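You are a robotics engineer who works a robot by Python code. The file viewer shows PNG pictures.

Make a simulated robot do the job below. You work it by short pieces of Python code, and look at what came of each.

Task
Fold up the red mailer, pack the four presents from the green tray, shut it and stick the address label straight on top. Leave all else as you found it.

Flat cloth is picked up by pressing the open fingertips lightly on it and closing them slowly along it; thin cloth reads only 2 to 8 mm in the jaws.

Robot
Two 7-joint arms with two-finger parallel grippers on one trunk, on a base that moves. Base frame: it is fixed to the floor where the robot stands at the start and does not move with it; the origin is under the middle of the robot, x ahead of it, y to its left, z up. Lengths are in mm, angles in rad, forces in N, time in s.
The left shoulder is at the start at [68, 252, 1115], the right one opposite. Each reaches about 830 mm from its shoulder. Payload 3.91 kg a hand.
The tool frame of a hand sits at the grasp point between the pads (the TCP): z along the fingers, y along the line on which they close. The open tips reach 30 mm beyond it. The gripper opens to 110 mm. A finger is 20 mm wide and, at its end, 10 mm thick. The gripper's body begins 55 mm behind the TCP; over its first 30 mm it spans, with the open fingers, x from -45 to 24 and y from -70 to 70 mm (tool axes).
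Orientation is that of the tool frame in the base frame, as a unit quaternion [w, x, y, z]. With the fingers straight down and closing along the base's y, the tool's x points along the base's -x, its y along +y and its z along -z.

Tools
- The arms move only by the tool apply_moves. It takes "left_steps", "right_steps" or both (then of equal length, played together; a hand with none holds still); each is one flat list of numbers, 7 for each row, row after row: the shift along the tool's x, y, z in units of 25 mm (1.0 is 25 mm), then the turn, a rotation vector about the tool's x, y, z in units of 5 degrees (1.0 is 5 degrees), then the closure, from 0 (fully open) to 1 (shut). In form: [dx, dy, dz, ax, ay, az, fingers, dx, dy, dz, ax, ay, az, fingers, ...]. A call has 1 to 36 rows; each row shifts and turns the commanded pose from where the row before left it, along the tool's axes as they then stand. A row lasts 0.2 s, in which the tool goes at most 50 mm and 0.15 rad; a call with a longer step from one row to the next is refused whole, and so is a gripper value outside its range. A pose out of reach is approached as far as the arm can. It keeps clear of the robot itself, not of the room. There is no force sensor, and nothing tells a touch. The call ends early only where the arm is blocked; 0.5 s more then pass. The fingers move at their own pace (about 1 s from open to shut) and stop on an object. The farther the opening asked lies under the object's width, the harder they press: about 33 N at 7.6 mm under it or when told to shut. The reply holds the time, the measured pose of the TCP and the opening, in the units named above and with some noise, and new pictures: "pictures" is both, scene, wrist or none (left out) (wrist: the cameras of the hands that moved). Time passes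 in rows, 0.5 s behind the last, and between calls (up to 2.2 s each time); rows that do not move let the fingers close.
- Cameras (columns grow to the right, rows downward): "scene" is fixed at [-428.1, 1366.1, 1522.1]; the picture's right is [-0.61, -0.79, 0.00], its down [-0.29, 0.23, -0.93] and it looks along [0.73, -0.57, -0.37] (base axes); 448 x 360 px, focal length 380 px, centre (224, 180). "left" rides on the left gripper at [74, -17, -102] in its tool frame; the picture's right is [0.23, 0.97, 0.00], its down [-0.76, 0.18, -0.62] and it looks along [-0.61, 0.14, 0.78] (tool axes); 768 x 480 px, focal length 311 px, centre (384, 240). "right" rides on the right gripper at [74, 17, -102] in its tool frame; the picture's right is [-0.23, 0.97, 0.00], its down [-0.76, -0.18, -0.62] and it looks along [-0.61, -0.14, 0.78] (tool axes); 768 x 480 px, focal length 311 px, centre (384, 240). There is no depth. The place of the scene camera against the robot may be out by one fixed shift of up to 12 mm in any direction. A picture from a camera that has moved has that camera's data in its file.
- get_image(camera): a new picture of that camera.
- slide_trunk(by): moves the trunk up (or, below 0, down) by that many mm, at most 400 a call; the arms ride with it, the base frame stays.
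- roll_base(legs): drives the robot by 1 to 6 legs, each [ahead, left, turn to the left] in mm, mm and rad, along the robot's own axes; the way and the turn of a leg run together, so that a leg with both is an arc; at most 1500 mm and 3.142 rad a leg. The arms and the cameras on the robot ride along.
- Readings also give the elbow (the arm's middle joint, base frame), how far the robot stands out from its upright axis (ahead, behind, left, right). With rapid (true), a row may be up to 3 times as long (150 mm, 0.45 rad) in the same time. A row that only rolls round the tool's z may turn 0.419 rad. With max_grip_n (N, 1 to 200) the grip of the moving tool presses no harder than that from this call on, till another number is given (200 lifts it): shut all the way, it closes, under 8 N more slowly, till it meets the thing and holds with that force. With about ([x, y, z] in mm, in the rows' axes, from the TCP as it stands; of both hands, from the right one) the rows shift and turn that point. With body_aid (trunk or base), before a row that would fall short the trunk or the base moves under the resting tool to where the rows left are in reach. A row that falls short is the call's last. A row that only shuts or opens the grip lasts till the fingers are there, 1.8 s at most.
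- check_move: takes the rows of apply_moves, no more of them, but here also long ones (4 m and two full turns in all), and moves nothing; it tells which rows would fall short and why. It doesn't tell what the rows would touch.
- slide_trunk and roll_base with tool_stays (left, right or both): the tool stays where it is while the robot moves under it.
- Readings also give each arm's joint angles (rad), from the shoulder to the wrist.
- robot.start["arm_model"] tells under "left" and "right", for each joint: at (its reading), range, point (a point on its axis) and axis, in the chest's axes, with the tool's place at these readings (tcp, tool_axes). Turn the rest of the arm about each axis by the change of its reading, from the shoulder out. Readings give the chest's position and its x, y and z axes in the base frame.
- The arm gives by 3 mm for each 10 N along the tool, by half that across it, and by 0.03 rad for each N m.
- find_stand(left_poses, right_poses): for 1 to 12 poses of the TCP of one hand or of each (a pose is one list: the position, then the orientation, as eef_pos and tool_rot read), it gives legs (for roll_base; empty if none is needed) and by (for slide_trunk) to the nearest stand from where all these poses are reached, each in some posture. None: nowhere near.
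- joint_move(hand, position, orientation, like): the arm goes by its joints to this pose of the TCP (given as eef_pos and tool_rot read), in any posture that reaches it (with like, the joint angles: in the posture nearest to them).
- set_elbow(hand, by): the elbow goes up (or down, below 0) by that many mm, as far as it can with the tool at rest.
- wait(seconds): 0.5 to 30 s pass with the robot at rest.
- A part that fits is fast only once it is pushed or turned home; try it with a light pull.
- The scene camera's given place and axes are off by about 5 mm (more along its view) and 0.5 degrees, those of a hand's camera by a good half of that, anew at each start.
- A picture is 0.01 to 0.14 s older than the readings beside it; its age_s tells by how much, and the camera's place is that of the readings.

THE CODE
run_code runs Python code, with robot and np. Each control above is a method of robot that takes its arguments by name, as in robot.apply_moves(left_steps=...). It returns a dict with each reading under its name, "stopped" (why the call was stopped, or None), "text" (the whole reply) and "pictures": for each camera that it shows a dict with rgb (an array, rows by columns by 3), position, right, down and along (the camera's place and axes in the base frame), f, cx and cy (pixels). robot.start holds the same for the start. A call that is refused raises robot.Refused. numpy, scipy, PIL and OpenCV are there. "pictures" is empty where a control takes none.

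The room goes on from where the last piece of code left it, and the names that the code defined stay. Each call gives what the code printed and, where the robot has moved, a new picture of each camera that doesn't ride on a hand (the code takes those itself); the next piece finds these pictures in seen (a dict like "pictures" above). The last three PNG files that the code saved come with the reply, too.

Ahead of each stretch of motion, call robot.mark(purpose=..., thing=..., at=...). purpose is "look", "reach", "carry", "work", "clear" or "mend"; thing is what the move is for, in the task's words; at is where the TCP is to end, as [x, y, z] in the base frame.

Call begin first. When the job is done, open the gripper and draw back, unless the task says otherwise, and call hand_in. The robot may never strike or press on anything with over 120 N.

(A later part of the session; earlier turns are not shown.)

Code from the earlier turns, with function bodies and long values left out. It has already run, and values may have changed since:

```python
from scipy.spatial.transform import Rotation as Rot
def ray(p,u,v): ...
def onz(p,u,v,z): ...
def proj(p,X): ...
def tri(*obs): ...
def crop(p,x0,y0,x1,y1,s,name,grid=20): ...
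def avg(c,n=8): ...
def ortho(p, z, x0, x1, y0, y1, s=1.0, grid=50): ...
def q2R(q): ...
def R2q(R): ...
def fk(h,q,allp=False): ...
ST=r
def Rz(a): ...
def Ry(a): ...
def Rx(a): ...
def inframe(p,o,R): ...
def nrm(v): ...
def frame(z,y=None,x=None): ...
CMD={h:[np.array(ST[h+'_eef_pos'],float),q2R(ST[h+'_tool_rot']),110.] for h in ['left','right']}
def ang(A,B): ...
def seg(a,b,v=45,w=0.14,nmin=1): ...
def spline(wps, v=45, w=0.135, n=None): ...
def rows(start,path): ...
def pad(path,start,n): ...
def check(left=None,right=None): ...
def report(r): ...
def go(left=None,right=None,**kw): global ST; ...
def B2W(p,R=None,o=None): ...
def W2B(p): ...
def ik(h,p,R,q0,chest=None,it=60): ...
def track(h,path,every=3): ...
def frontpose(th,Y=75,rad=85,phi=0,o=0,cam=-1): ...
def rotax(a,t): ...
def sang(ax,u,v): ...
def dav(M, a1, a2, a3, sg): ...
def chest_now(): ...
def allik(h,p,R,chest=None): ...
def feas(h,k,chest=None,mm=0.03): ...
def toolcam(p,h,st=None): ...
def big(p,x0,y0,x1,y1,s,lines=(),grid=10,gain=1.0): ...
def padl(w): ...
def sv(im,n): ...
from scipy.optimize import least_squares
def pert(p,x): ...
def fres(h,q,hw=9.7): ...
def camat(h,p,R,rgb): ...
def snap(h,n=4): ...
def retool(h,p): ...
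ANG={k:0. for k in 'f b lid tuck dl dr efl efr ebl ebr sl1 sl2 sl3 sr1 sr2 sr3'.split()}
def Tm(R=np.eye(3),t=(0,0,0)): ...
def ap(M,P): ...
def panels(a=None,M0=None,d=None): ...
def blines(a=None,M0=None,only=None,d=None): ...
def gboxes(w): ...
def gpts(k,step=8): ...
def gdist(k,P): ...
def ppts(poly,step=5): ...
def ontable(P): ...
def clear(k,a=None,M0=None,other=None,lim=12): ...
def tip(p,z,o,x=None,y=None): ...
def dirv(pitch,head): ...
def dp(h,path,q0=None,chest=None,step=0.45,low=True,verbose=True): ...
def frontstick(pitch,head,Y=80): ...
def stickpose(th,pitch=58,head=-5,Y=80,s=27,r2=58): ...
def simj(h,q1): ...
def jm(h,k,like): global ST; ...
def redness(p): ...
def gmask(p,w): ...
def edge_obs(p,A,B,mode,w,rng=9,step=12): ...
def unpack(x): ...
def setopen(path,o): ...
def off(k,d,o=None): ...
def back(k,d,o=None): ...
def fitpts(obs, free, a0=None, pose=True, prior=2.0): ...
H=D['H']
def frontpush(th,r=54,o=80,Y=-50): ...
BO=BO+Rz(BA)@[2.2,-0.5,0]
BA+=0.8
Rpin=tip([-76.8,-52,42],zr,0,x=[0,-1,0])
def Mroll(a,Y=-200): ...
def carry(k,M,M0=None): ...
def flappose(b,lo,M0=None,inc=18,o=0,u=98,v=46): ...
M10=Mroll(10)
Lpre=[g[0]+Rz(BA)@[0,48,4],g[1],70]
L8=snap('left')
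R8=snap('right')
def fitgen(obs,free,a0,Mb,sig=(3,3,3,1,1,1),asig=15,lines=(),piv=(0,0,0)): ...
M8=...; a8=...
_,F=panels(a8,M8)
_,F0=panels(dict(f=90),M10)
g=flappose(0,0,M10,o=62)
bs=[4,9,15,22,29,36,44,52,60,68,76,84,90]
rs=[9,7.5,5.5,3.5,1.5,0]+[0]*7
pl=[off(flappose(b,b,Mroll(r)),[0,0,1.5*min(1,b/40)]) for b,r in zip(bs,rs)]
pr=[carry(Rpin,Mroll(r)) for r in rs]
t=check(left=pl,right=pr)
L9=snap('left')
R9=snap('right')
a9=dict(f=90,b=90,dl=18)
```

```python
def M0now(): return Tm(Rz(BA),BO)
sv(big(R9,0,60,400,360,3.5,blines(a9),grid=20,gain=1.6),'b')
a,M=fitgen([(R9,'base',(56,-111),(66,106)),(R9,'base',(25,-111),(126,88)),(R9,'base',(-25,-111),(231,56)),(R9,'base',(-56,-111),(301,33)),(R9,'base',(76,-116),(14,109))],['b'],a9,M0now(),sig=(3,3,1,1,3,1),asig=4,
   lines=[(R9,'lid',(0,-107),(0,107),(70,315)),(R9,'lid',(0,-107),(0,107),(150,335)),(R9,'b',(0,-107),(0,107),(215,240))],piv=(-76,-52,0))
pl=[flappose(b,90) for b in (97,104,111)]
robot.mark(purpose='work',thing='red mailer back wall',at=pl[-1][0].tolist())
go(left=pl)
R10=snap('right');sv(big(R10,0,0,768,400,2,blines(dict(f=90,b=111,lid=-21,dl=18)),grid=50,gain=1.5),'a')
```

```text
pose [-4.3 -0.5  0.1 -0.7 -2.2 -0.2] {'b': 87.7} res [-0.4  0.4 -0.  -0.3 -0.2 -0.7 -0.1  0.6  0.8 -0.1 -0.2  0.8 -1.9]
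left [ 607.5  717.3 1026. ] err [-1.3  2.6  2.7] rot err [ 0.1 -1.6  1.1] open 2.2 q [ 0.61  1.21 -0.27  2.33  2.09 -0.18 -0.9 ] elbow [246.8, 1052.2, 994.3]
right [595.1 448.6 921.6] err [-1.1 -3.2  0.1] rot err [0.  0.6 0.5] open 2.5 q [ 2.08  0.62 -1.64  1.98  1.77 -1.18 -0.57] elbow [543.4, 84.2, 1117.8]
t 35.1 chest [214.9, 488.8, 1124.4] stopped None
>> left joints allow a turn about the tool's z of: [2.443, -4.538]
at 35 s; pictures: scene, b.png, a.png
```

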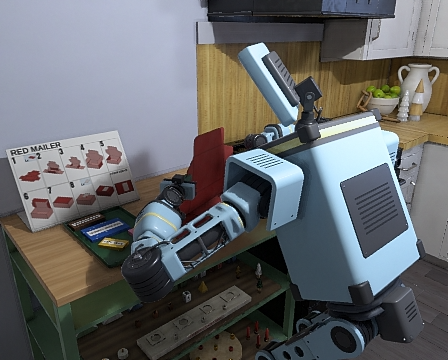

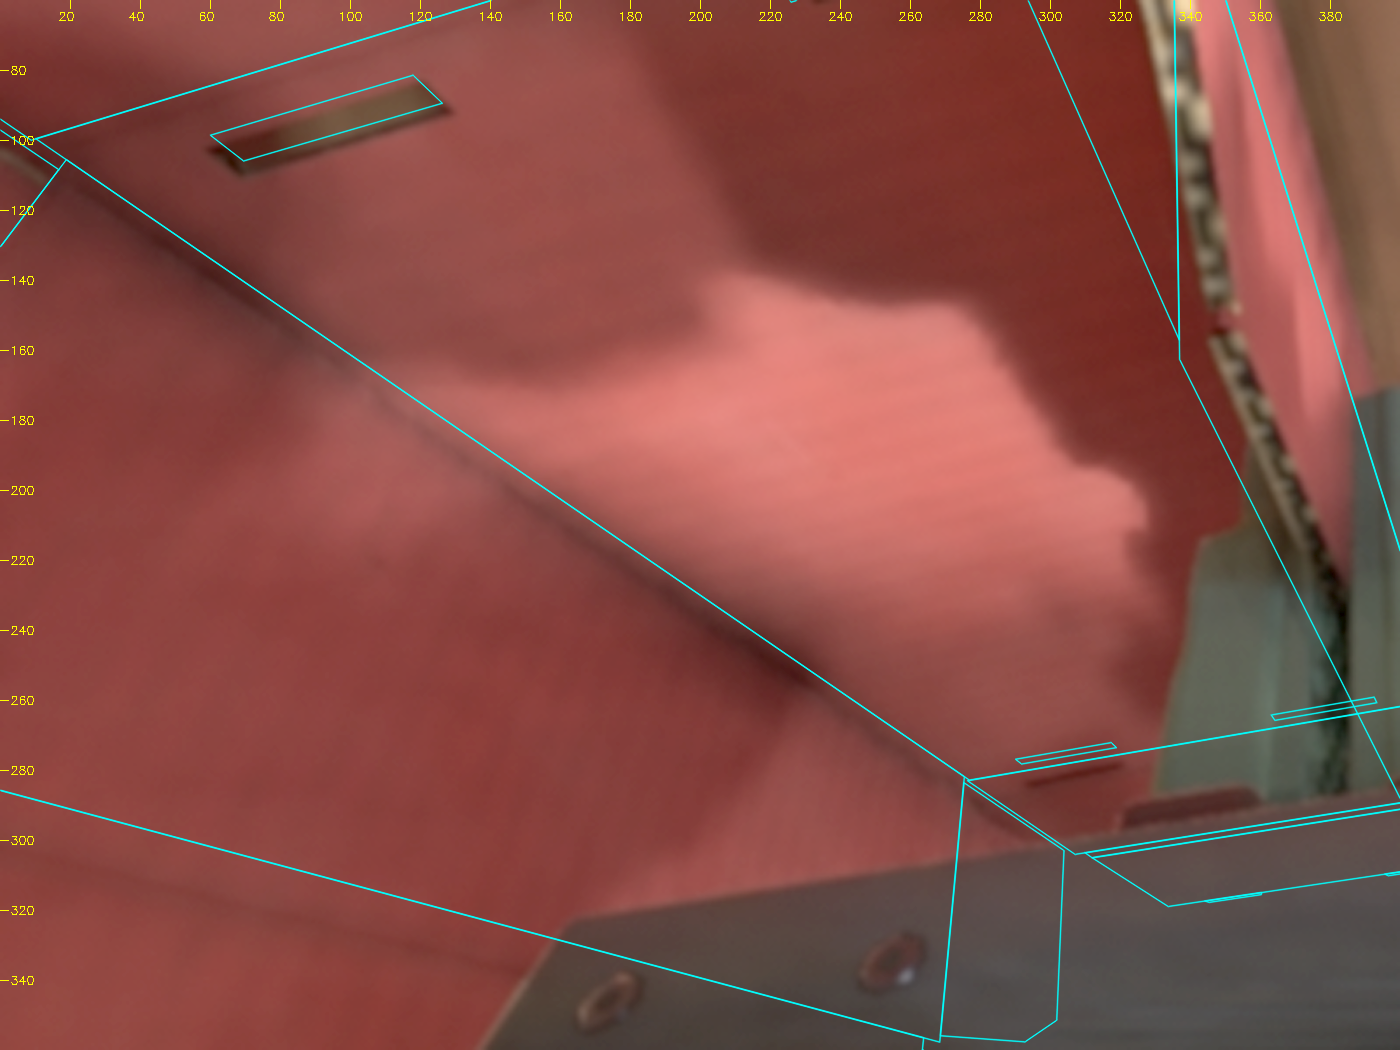

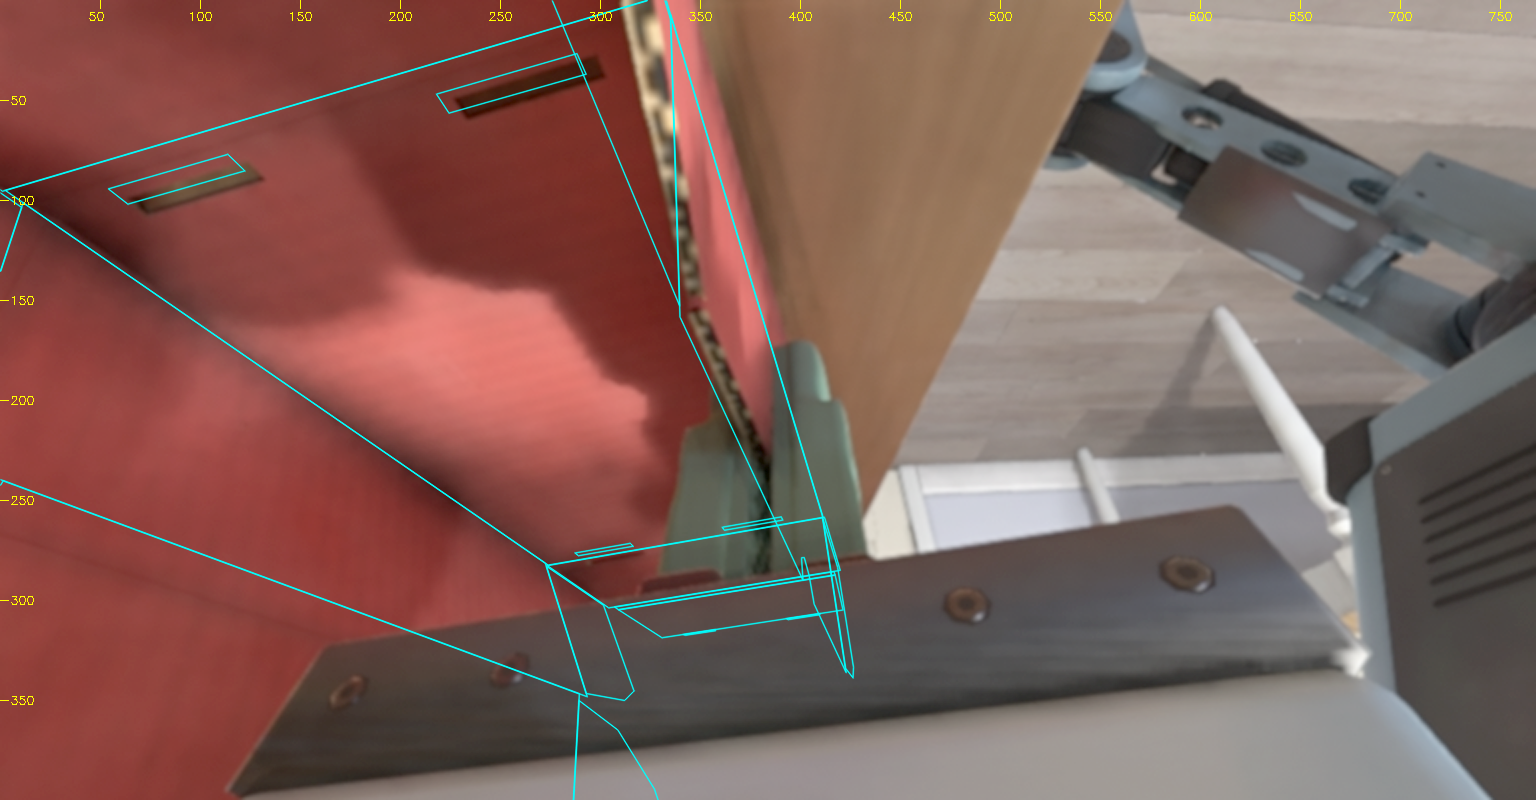

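```python
a,M=fitgen([(R10,'base',(56,-111),(68,102)),(R10,'base',(25,-111),(128,85)),(R10,'base',(-25,-111),(231,54)),(R10,'base',(-56,-111),(300,32))],['b'],dict(f=90,b=108),M0now(),sig=(3,3,1,1,3,1),asig=10,
   lines=[(R10,'lid',(0,-107),(0,107),(15,271)),(R10,'lid',(0,-107),(0,107),(150,316))],piv=(-76,-52,0))
pl=[flappose(b,lo) for b,lo in ((118,91),(125,92),(132,93))]
print(clear(CMD['right'],dict(f=90,b=132,lid=-39),lim=40))
go(left=pl)
R11=snap('right');sv(big(R11,0,0,768,400,2,blines(dict(f=90,b=132,lid=-39,dl=18)),grid=50,gain=1.5),'a')
```

```text
pose [-3.6  1.2 -0.1  0.6 -1.1  0.2] {'b': 101.2} res [ 0.1  0.3 -0.5 -0.5 -0.1 -0.5  0.1  0.8 -0.5  0.8]
base/fing 38, f/fing -1, f/BODY 33, lid/BODY 25, tuck/REAR 34, efr/fing 35, efr/BODY 36, dr/BODY 26, table/f+ 40, table/f- 40
left [ 580.   708.2 1012.3] err [-1.   3.7  5.3] rot err [-0.1 -2.3  1.1] open 3.2 q [ 0.4   1.15 -0.15  2.4   2.05 -0.16 -1.01] elbow [219.3, 1041.1, 975.5]
right [594.7 449.5 921.3] err [-1.5 -2.3 -0.2] rot err [-0.4  0.4  0.7] open 2.5 q [ 2.08  0.62 -1.64  1.98  1.77 -1.19 -0.56] elbow [542.5, 83.6, 1115.6]
t 36.0 chest [214.6, 489.3, 1124.0] stopped None
>> left joints allow a turn about the tool's z of: [2.269, -4.712]
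at 36 s; pictures: scene, a.png
```

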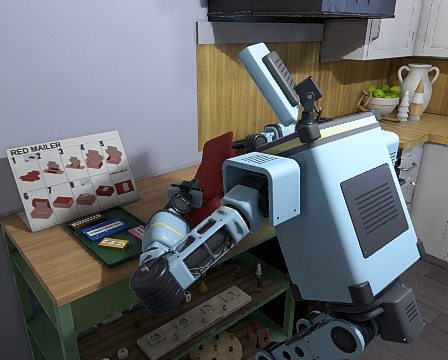

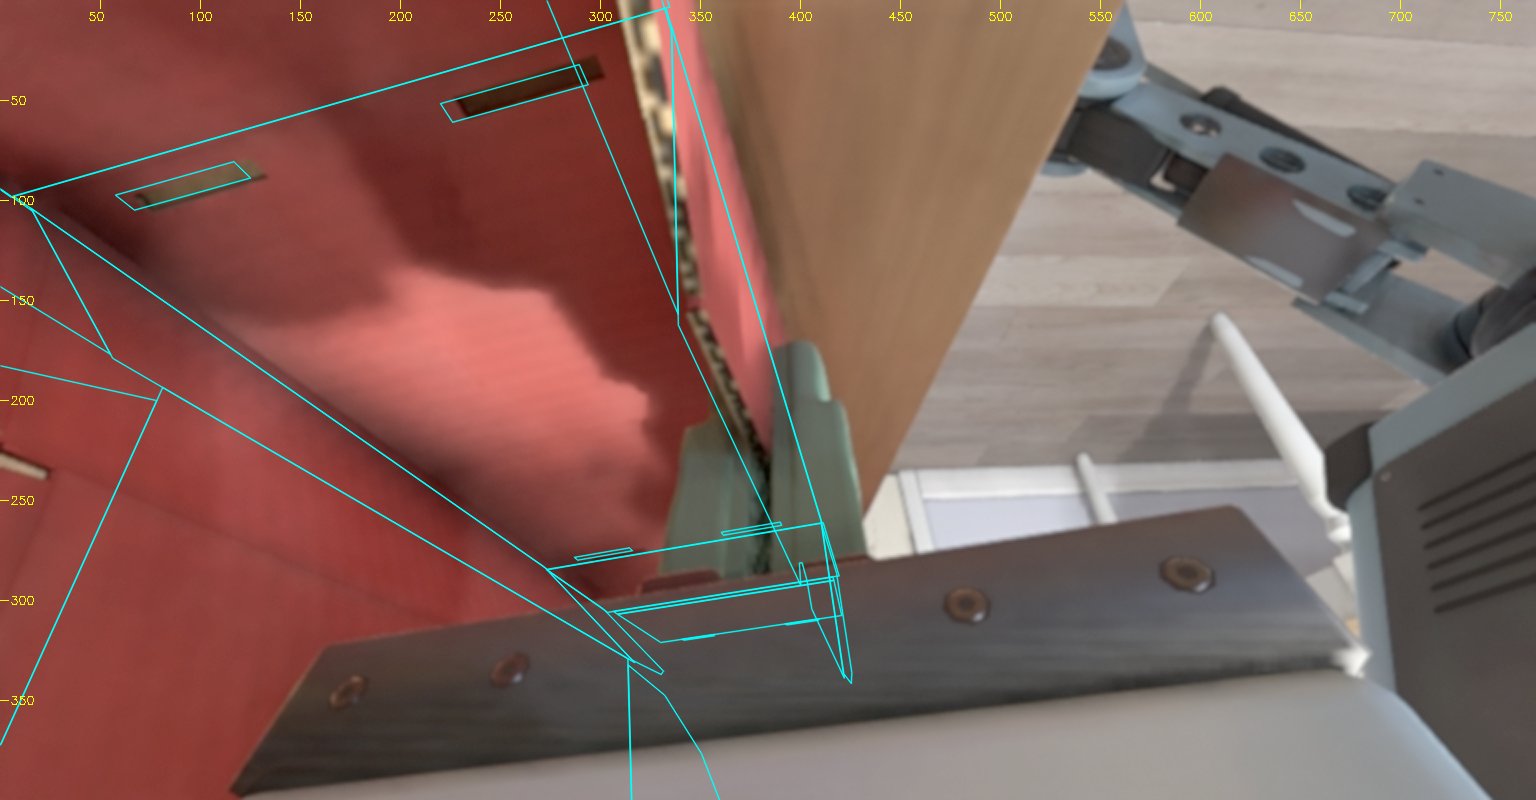

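```python
L11=snap('left');S11=avg('scene',6)
a11,M11=fitgen([(R11,'base',(56,-111),(69,102)),(R11,'base',(25,-111),(129,85)),(R11,'base',(-25,-111),(231,54)),(R11,'base',(-56,-111),(300,32)),(R11,'lid',(0,-107),(23,237))],['b','lid'],dict(f=90,b=120,lid=-15),M0now(),sig=(3,3,1,1,3,1),asig=15,
   lines=[(R11,'lid',(0,-107),(0,107),(200,305)),(R11,'lid',(0,-107),(150,-107),(2,290))],piv=(-76,-52,0))
sv(big(R11,0,0,768,400,2,blines(a11,M11),grid=50,gain=1.5),'a')
sv(big(L11,0,0,768,400,2,blines(dict(a11,dl=18),M11),grid=50,gain=1.2),'b')
sv(big(S11,150,110,290,250,7,blines(dict(a11,dl=18),M11),grid=20,gain=1.3),'c')
```

```text
pose [-4.4 -1.  -0.2  0.  -0.6  0.6] {'b': 113.5, 'lid': -13.3} res [ 0.4 -0.3 -0.8 -0.8 -0.2 -0.4 -0.1  1.   0.6 -0.  -2.1 -0. ]
at 36 s; pictures: a.png, b.png, c.png
```

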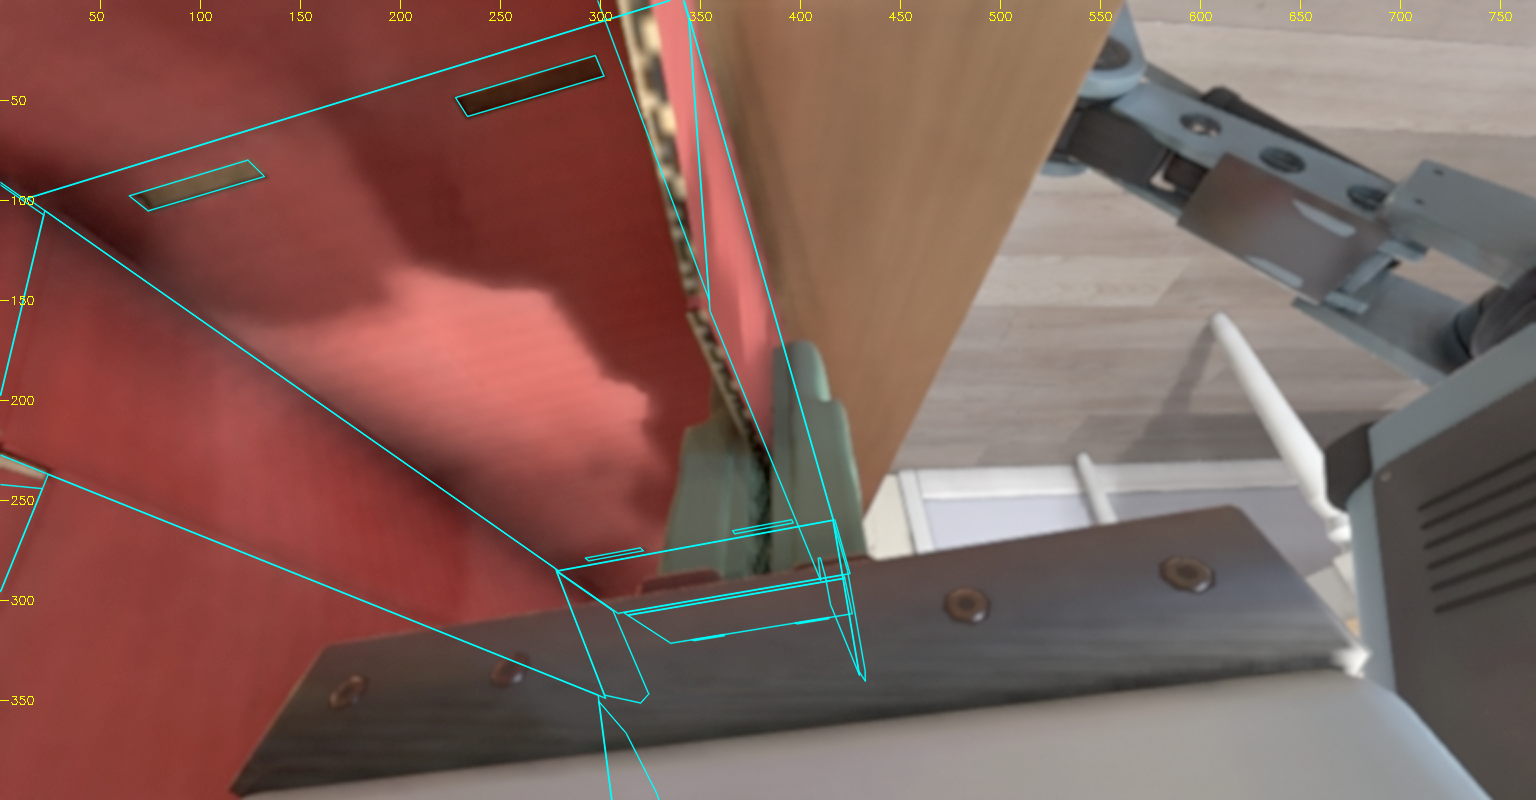

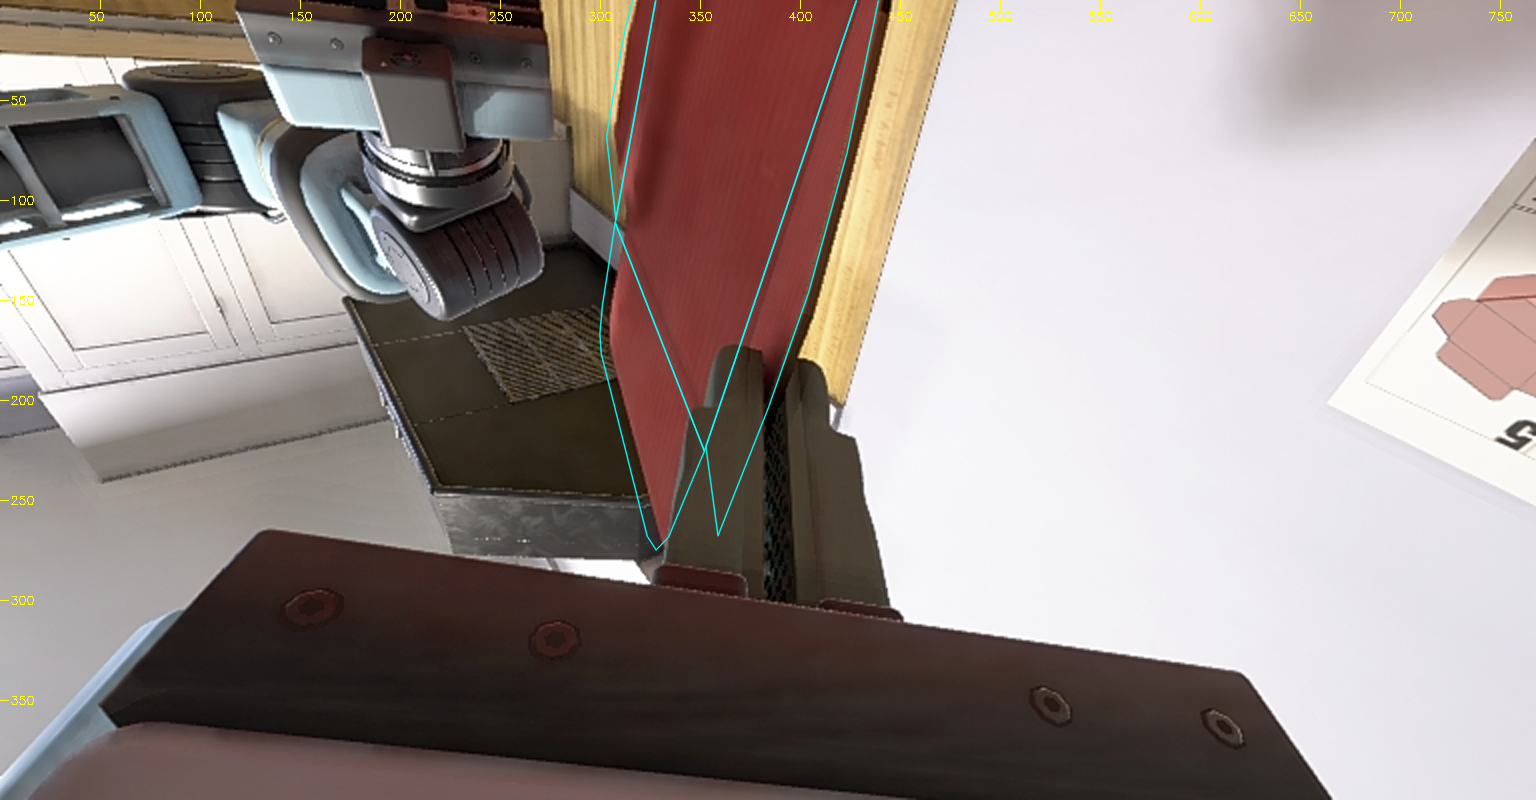

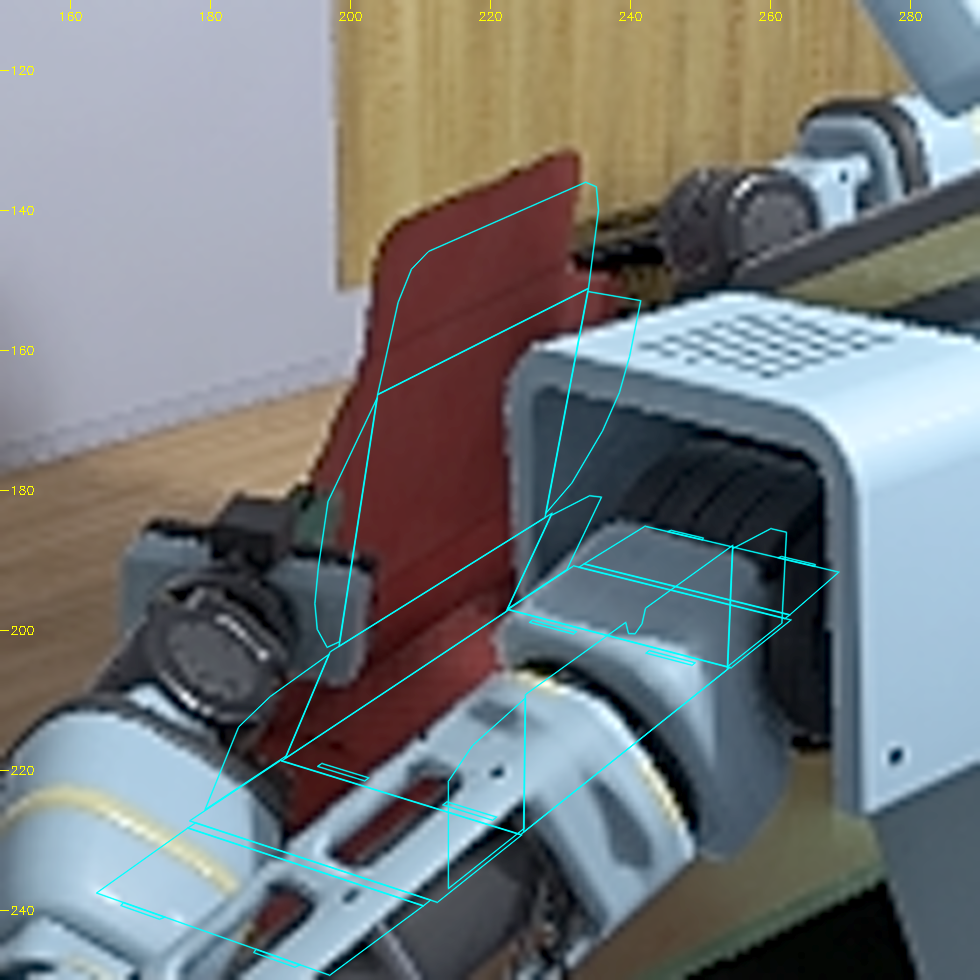

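```python
def rel(F,n,k):
    Mi=np.linalg.inv(F[n]);return ap(Mi,k[0]+30*k[1][:,2]),np.degrees(Rot.from_matrix(Mi[:3,:3]@k[1]@frame([0,-1,0],x=[-1,0,0]).T).as_rotvec())
a11b,M11b=fitgen([(R11,'base',(56,-111),(69,102)),(R11,'base',(25,-111),(129,85)),(R11,'base',(-25,-111),(231,54)),(R11,'base',(-56,-111),(300,32)),(R11,'lid',(0,-107),(23,237)),(L11,'lid',(150,-107),(312,112))],['b','lid','dl'],dict(f=90,b=113,lid=-13,dl=18),M0now(),sig=(3,3,1,1,3,1),asig=8,
   lines=[(R11,'lid',(0,-107),(0,107),(200,305)),(R11,'lid',(0,-107),(150,-107),(2,290)),(L11,'dl',(62,68),(85,72),(412,140)),(L11,'tuck',(71,-79),(71,79),(320,230))],piv=(-76,-52,0))
_,F=panels(a11b,M11b);print(rel(F,'dl',[L11['tcp'],L11['R']]))
sv(big(L11,250,0,500,300,4,blines(a11b,M11b),grid=20,gain=1.2),'b')
sv(big(L9,250,0,500,300,4,grid=20,gain=1.2),'a')
```

```text
pose [-4.4 -1.  -0.2 -0.1 -0.5  0.6] {'b': 113.5, 'lid': -14.6, 'dl': 17.7} res [ 0.7 -0.3 -0.7 -0.8 -0.3 -0.4 -0.2  1.   0.7  0.1 -0.6  0.2 -1.9 -0.4
 -0.   0.3]
(array([93.12121547, 51.1979192 ,  0.9187825 ]), array([ 0.98573512,  4.16722223, -0.50521532]))
at 36 s; pictures: b.png, a.png
```

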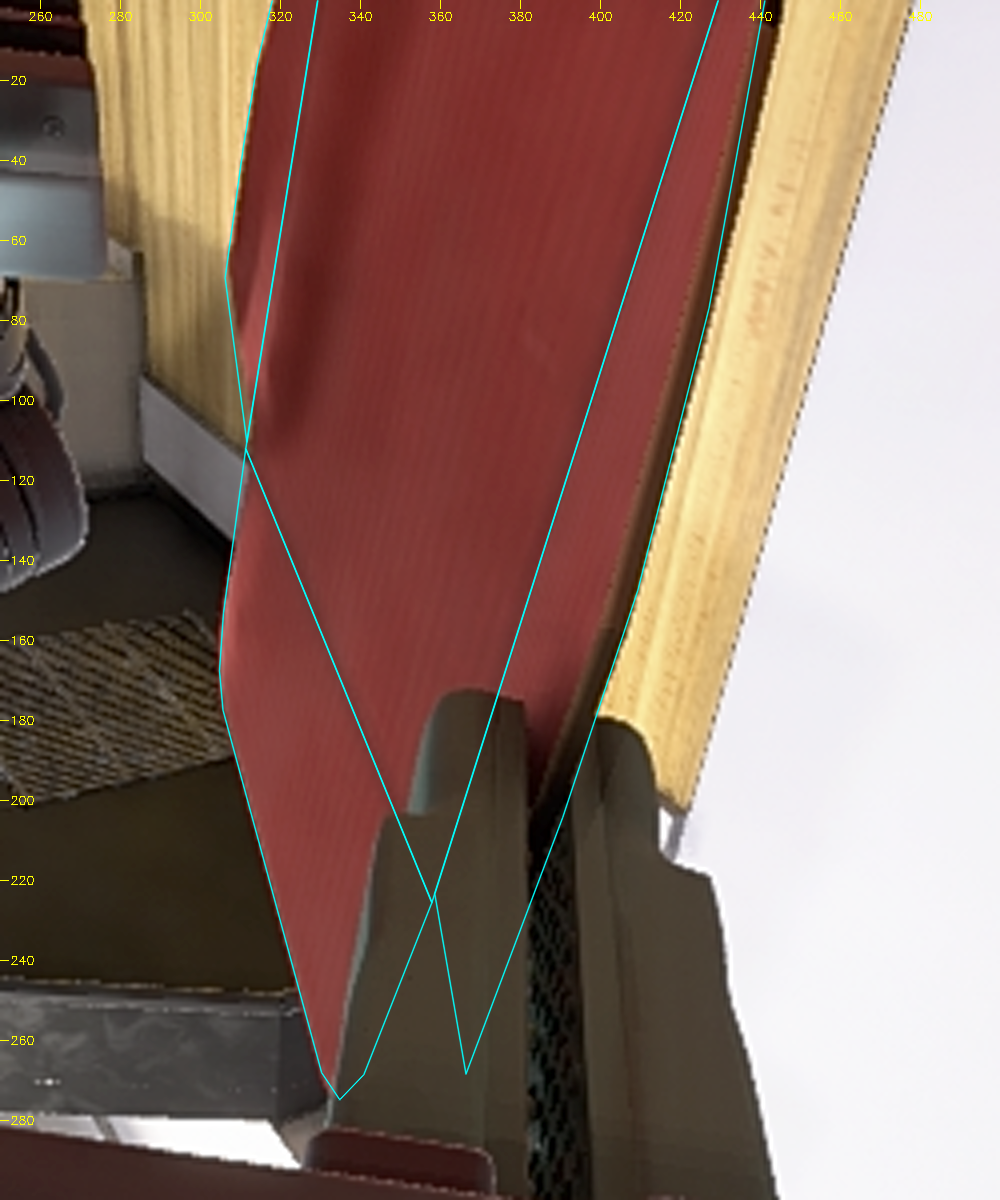

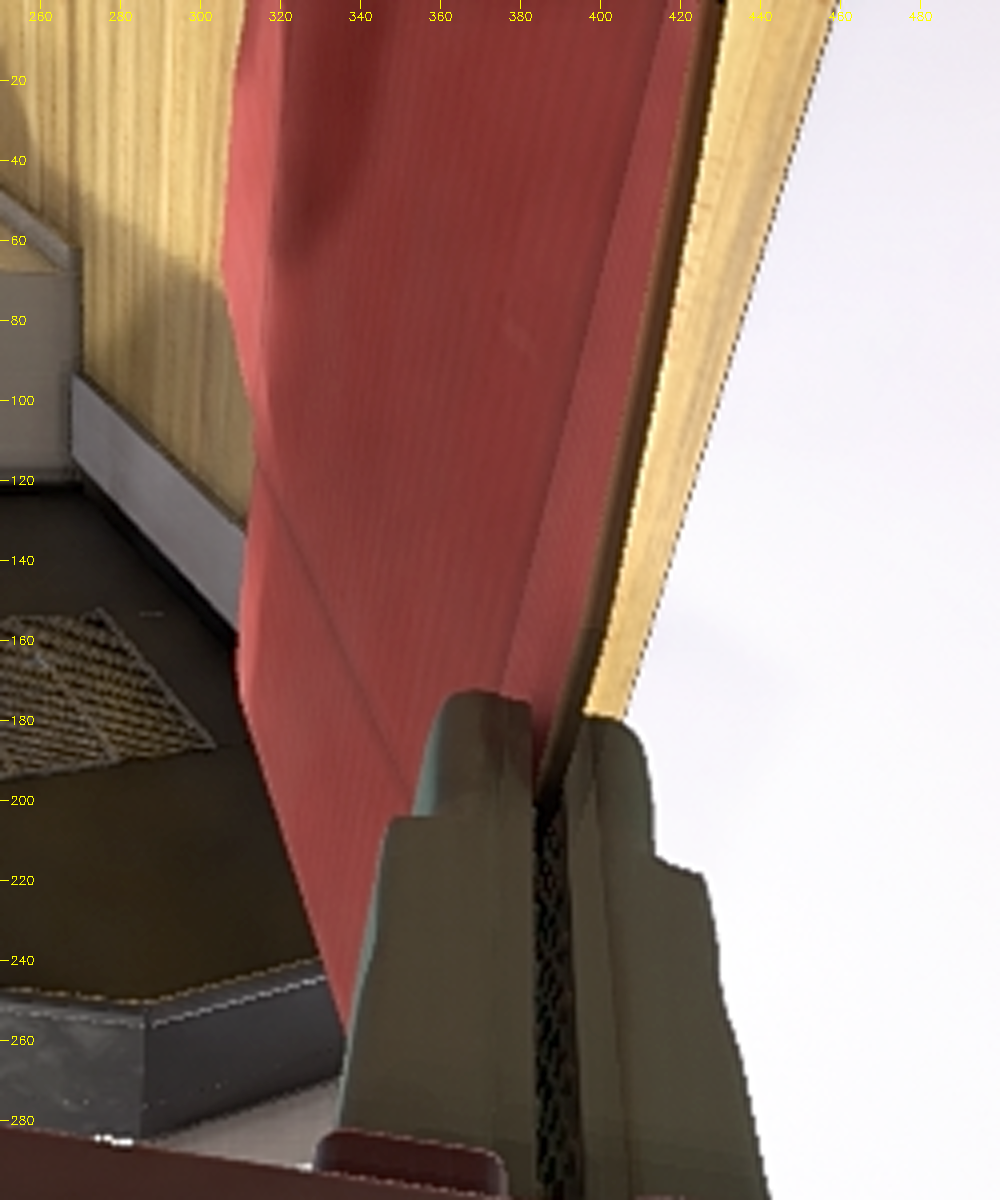

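```python
def fp(b,lo,inc,dz=0): return off(flappose(b,lo,inc=inc,u=94,v=50),[0,0,dz])
seq=[(112,100,18),(110,103,17)]
seq2=[(112,110,14),(118,118,10),(124,125,6),(130,131,2),(136,137,-2),(141,142,-5)]
pl=[fp(*s,dz=-1) for s in seq];pl2=[fp(*s,dz=-1) for s in seq2]
Rout=off(Rpin,[-10,-175,22],60)
pr=[Rpin]*2+[off(Rpin,[-4,0,2],50),off(Rpin,[-8,-10,5],60)]+seg(off(Rpin,[-8,-10,5],60),Rout,v=42)
check(left=pad(pl,None,len(pr)-1)+pl2,right=pr)
dp('left',pl+pl2,q0=np.array(ST['left_joint angles']))
for k,(b,lo,inc) in zip(pl+pl2,seq+seq2):
    a=dict(f=75,b=b,lid=lo-b,dl=inc);G=gpts(k);print(b,clear(k,a,lim=30),'| R:',clear(Rout,a,lim=25),'| cam low',G['cam'][G['cam'][:,2].argmin()].round())
print(clear(Rpin,dict(f=90,b=110,lid=-7),lim=30))
```

```text
every row is in reach
left jumps 0 min margin 0.17 at 0 psi 56..68 q0 [ 0.44  1.07 -0.13  2.35  2.04 -0.28 -1.1 ] qN [ 0.36  0.86  0.01  2.29  2.09 -0.87 -1.97] elb [ 222. 1033.  950.] [203. 993. 895.]
112 dl/fing -1 | R:  | cam low [503. 792. 909.]
110 dl/fing -1 | R:  | cam low [509. 796. 906.]
112 dl/fing -0 | R:  | cam low [516. 804. 898.]
118 dl/fing -0 | R:  | cam low [523. 811. 890.]
124 dl/fing -0 | R:  | cam low [529. 818. 886.]
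130 dl/fing -0 | R:  | cam low [535. 824. 886.]
136 dl/fing -0 | R:  | cam low [551. 796. 886.]
141 dl/fing -0 | R:  | cam low [553. 798. 886.]
f/fing -1
at 36 s; pictures: scene
```

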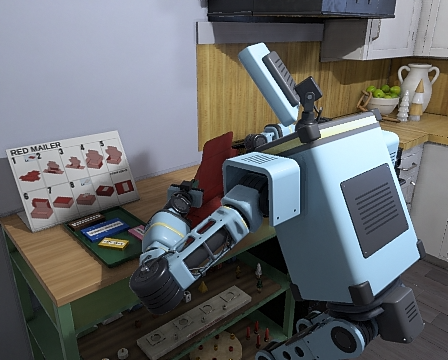

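```python
robot.mark(purpose='work',thing='red mailer back wall',at=pl2[-2][0].tolist())
go(left=pad(pl,None,len(pr)-1)+pl2[:-1],right=pr)
R12=snap('right');a12=dict(f=75,b=136,lid=1,dl=-2)
sv(big(R12,0,0,768,400,2,blines(a12),grid=50,gain=1.5),'a');sv(big(R12,0,0,768,400,2,grid=50,gain=1.5),'b')
```

```text
Traceback (most recent call last):
  File "code41", line 3, in <module>
    go(left=pad(pl,None,len(pr)-1)+pl2[:-1],right=pr)
    ~~^^^^^^^^^^^^^^^^^^^^^^^^^^^^^^^^^^^^^^^^^^^^^^^
  File "code10", line 59, in go
    r=robot.apply_moves(**k,**kw);ST={**ST,**r};LOG.append(r['text'])
Refused: row 9 steps farther than a row can; nothing moved
at 36 s; pictures: scene
```

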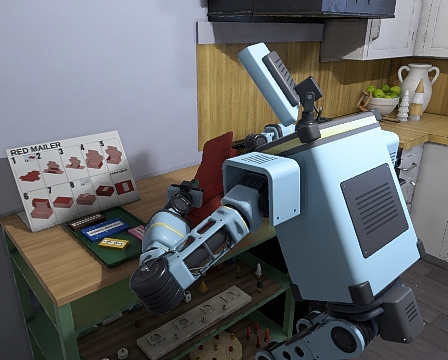

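```python
def fine(ps):
    n=len(next(iter(ps.values())));out={h:[] for h in ps};prev={h:CMD[h] for h in ps}
    for i in range(n):
        m=max(len(seg(prev[h],p[i],v=49,w=0.147)) for h,p in ps.items())
        for h,p in ps.items():
            out[h]+=seg(prev[h],p[i],v=1e9,w=1e9,nmin=m);prev[h]=p[i]
    return out
_go=go
def go(left=None,right=None,**kw):
    n=max(len(left or []),len(right or []))
    return _go(**fine({h:pad(p,CMD[h],n) for h,p in (('left',left),('right',right)) if p}),**kw)
seq2=[(112,109,14.5),(117,116,11),(123,123,7),(129,130,3),(135,136,-1)]
pl2=[fp(*s,dz=-1) for s in seq2]
go(left=pad(pl,None,len(pr)-1)+pl2,right=pr)
R12=snap('right');a12=dict(f=75,b=135,lid=1,dl=-1)
sv(big(R12,0,0,768,400,2,blines(a12),grid=50,gain=1.5),'a');sv(big(R12,0,0,768,400,2,grid=50,gain=1.5),'b')
```

```text
left [538.5 696.8 975.2] err [-1.2 -0.5  1.9] rot err [-0.8 -0.5 -0.3] open 1.9 q [ 0.35  0.8   0.04  2.28  2.11 -0.86 -1.89] elbow [202.6, 978.8, 885.1]
right [644.3 280.  943.9] err [-2.7 -4.   0.4] rot err [-0.1  0.1  0.2] open 60.0 q [ 2.1   1.01 -1.59  1.89  1.91 -1.37 -1.02] elbow [466.4, -15.5, 1122.0]
t 38.9 chest [216.3, 489.9, 1124.3] stopped None
>> left joints allow a turn about the tool's z of: [1.222, -5.411]
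>> right joints allow a turn about the tool's z of: [4.363, -1.92]
at 39 s; pictures: scene, a.png, b.png
```

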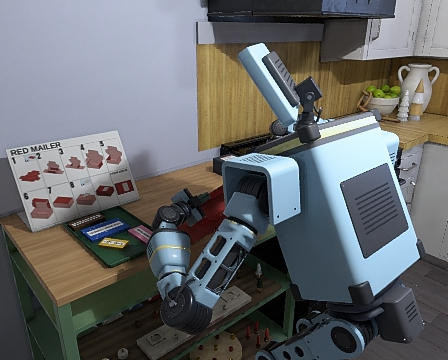

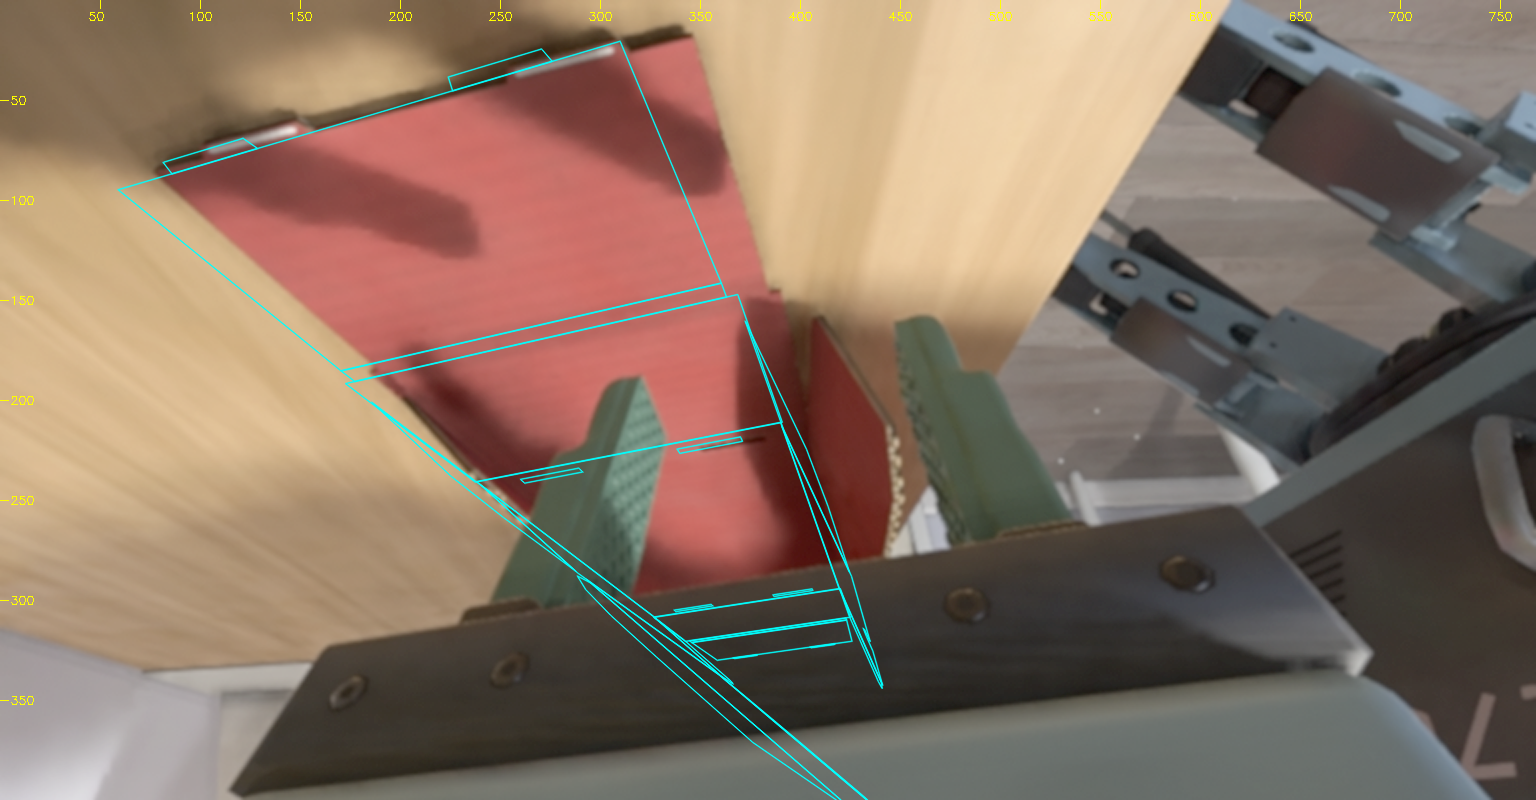

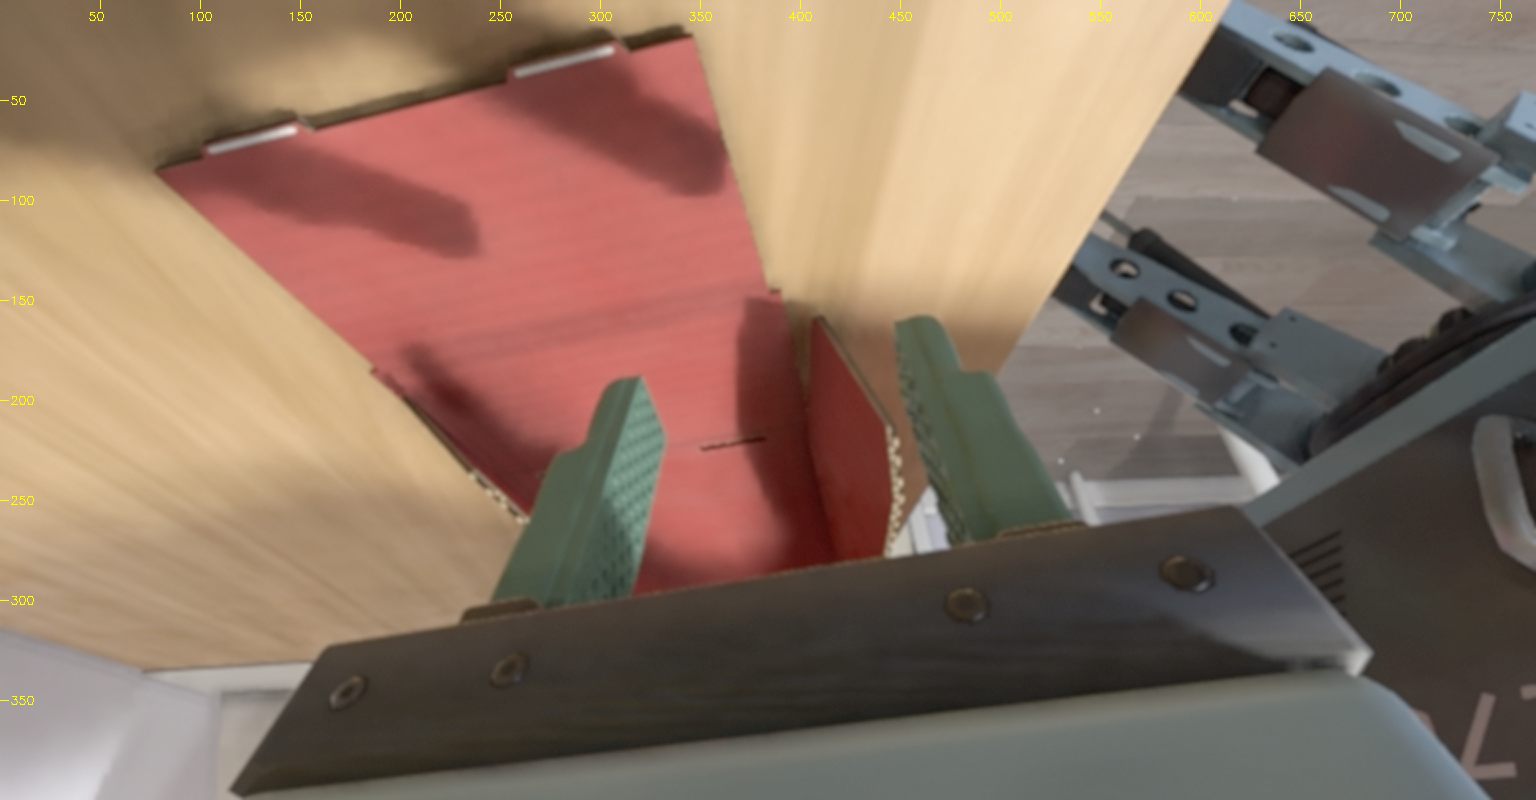

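```python
L12=snap('left')
a12f,M12=fitgen([(R12,'sr3',(70.5,-76.2),(79,86)),(R12,'sr3',(-70.5,-76.2),(346,18)),(R12,'sr1',(77,-80),(186,186)),(R12,'sr1',(-77,-80),(389,147)),(R12,'base',(-25,-111),(351,224)),(R12,'base',(-56,-111),(382,219)),
  (R12,'efr',(-2,-72),(410,159)),(R12,'efr',(-62,-72),(446,214)),(R12,'ebr',(2,-72),(202,198)),(R12,'ebr',(62,-72),(236,236)),(R12,'ebr',(72,-50),(262,260))],['b','f'],a12,M0now(),sig=(15,6,2,2,2,5),asig=15)
sv(big(R12,50,0,500,300,3.2,blines(a12f,M12),grid=20,gain=1.5),'a');sv(big(L12,0,0,768,400,2,blines(a12f,M12),grid=50,gain=1.2),'b')
```

```text
pose [-7.8 -0.3 -0.5 -0.4  0.3 -1.8] {'b': 131.6, 'f': 61.4} res [  0.6  -1.2  -0.5  -0.2   0.3   0.7   0.4  -0.4  -0.2   0.2   0.8  -0.2
 -17.5   0.8   0.1   0.1  -3.1  -1.3   1.9   2.8   0.4   0.4]
at 39 s; pictures: a.png, b.png
```

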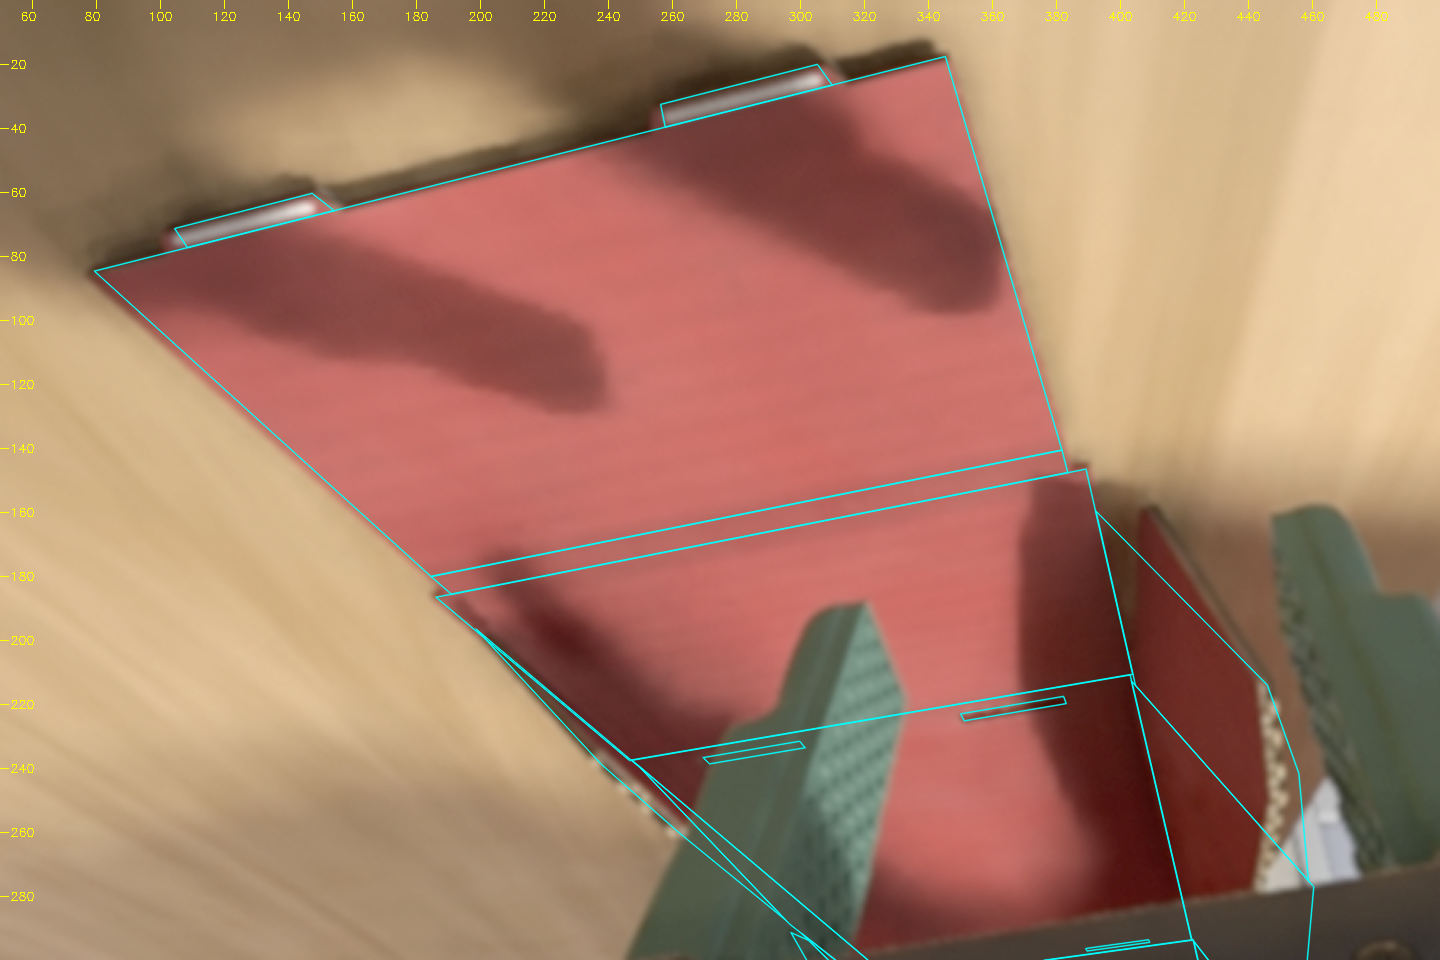

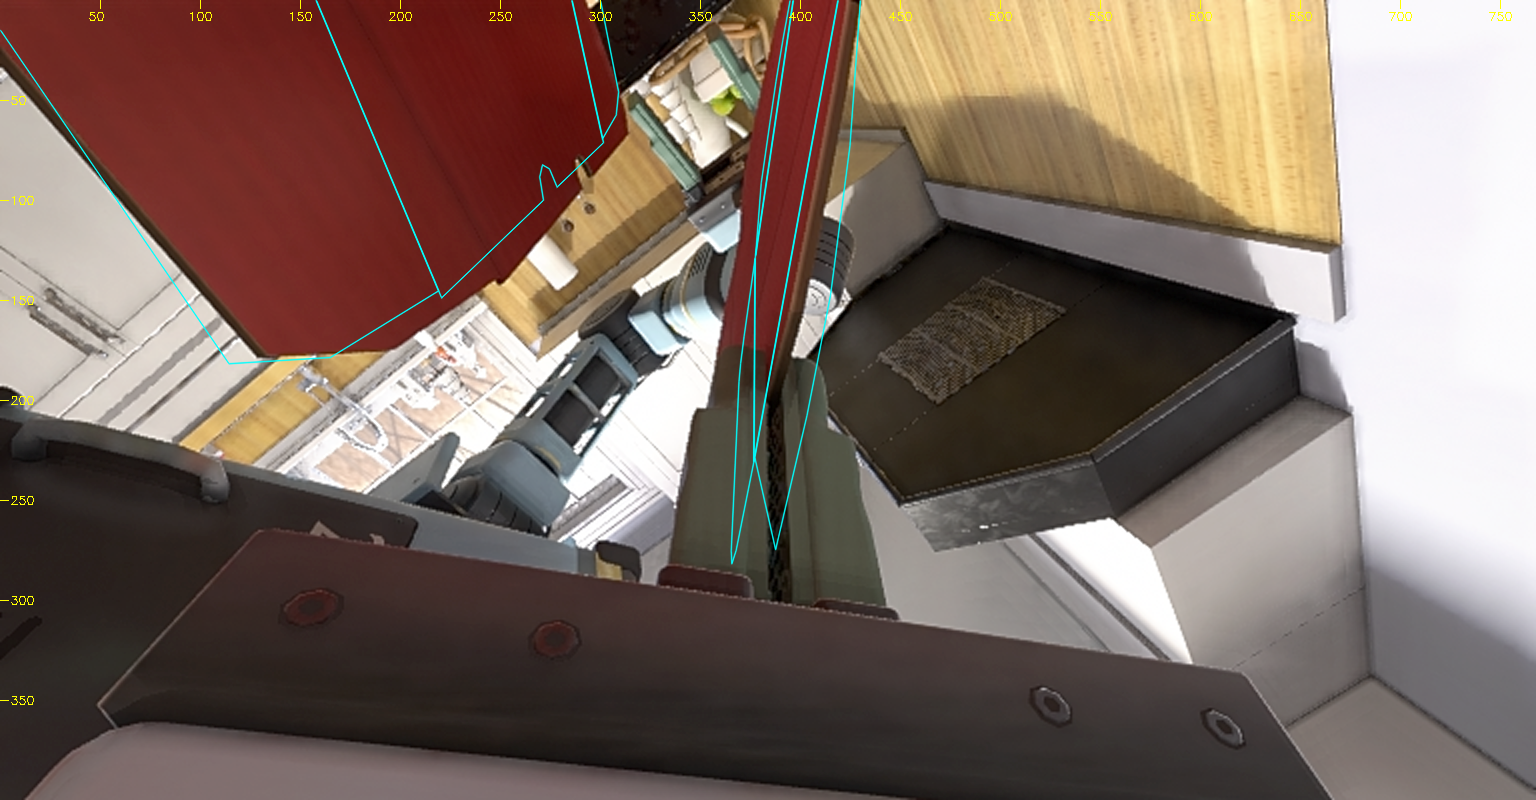

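```python
a12f,M12=fitgen([(R12,'sr3',(70.5,-76.2),(79,86)),(R12,'sr3',(-70.5,-76.2),(346,18)),(R12,'sr1',(77,-80),(186,186)),(R12,'sr1',(-77,-80),(389,147)),(R12,'base',(-25,-111),(351,224)),(R12,'base',(-56,-111),(382,219)),
  (R12,'efr',(-2,-72),(408,159)),(R12,'efr',(-62,-72),(444,214)),(R12,'ebr',(2,-72),(202,198)),(R12,'ebr',(62,-72),(236,236)),(R12,'ebr',(72,-50),(262,260)),(L12,'f',(-H,115),(250,141)),(L12,'f',(-H,-115),(314,66)),(L12,'efl',(-62,72),(133,178))],['b','f','efr','efl','ebr'],a12,M0now(),sig=(15,6,2,2,2,5),asig=15)
def setM(M):
    global BO,BA
    BO=np.array([M[0,3],M[1,3],BO[2]]);BA=float(np.degrees(np.arctan2(M[1,0],M[0,0])))
setM(M12);print(BO,BA)
def about(k,p,axis,deg):
    R=Rot.from_rotvec(nrm(axis)*np.radians(deg)).as_matrix();return [p+R@(k[0]-p),R@k[1],k[2]]
Yb=Rz(BA)@[0,1,0];hb=B2W([76,0,-1])
k0=CMD['left'];pl=[about(k0,hb,Yb,-d) for d in (5,10)]
print(clear(pl[-1],dict(a12f,b=142),lim=30),gpts(pl[-1])['cam'][:,2].min())
go(left=pl)
R13=snap('right');sv(big(R13,50,0,500,300,3.2,blines(dict(a12f,b=142)),grid=20,gain=1.5),'a')
```

```text
pose [-6.2  0.4 -0.5 -0.2 -0.4 -2. ] {'b': 130.5, 'f': 73.8, 'efr': -9.8, 'efl': -6.0, 'ebr': 1.4} res [ 1.4 -0.9 -0.4  0.2 -0.1  1.1 -0.5 -0.9 -1.1  0.2 -0.2 -0.5 -1.2 -5.1
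  0.9  1.6 -1.8 -2.3  2.6  2.2  0.2  0.4 -0.1  0.3  1.1  0.7 -0.  -0.1]
[640.6809968  535.8253924  851.73403324] 18.05028911449534
dl/fing -2, sl3/CAM 19, table/cam 20 870.5567667552086
left [521.6 694.  954.7] err [0.4 2.7 4.4] rot err [-1.  -1.2  0.1] open 2.0 q [ 0.25  0.71  0.09  2.3   2.07 -0.9  -2.12] elbow [172.3, 959.8, 865.7]
right [644.7 279.8 944. ] err [-2.3 -4.2  0.5] rot err [0.  0.1 0. ] open 60.0 q [ 2.1   1.01 -1.59  1.89  1.91 -1.37 -1.02] elbow [466.4, -15.5, 1122.0]
t 39.7 chest [216.7, 489.7, 1124.3] stopped None
>> left joints allow a turn about the tool's z of: [1.047, -5.76]
at 40 s; pictures: scene, a.png
```

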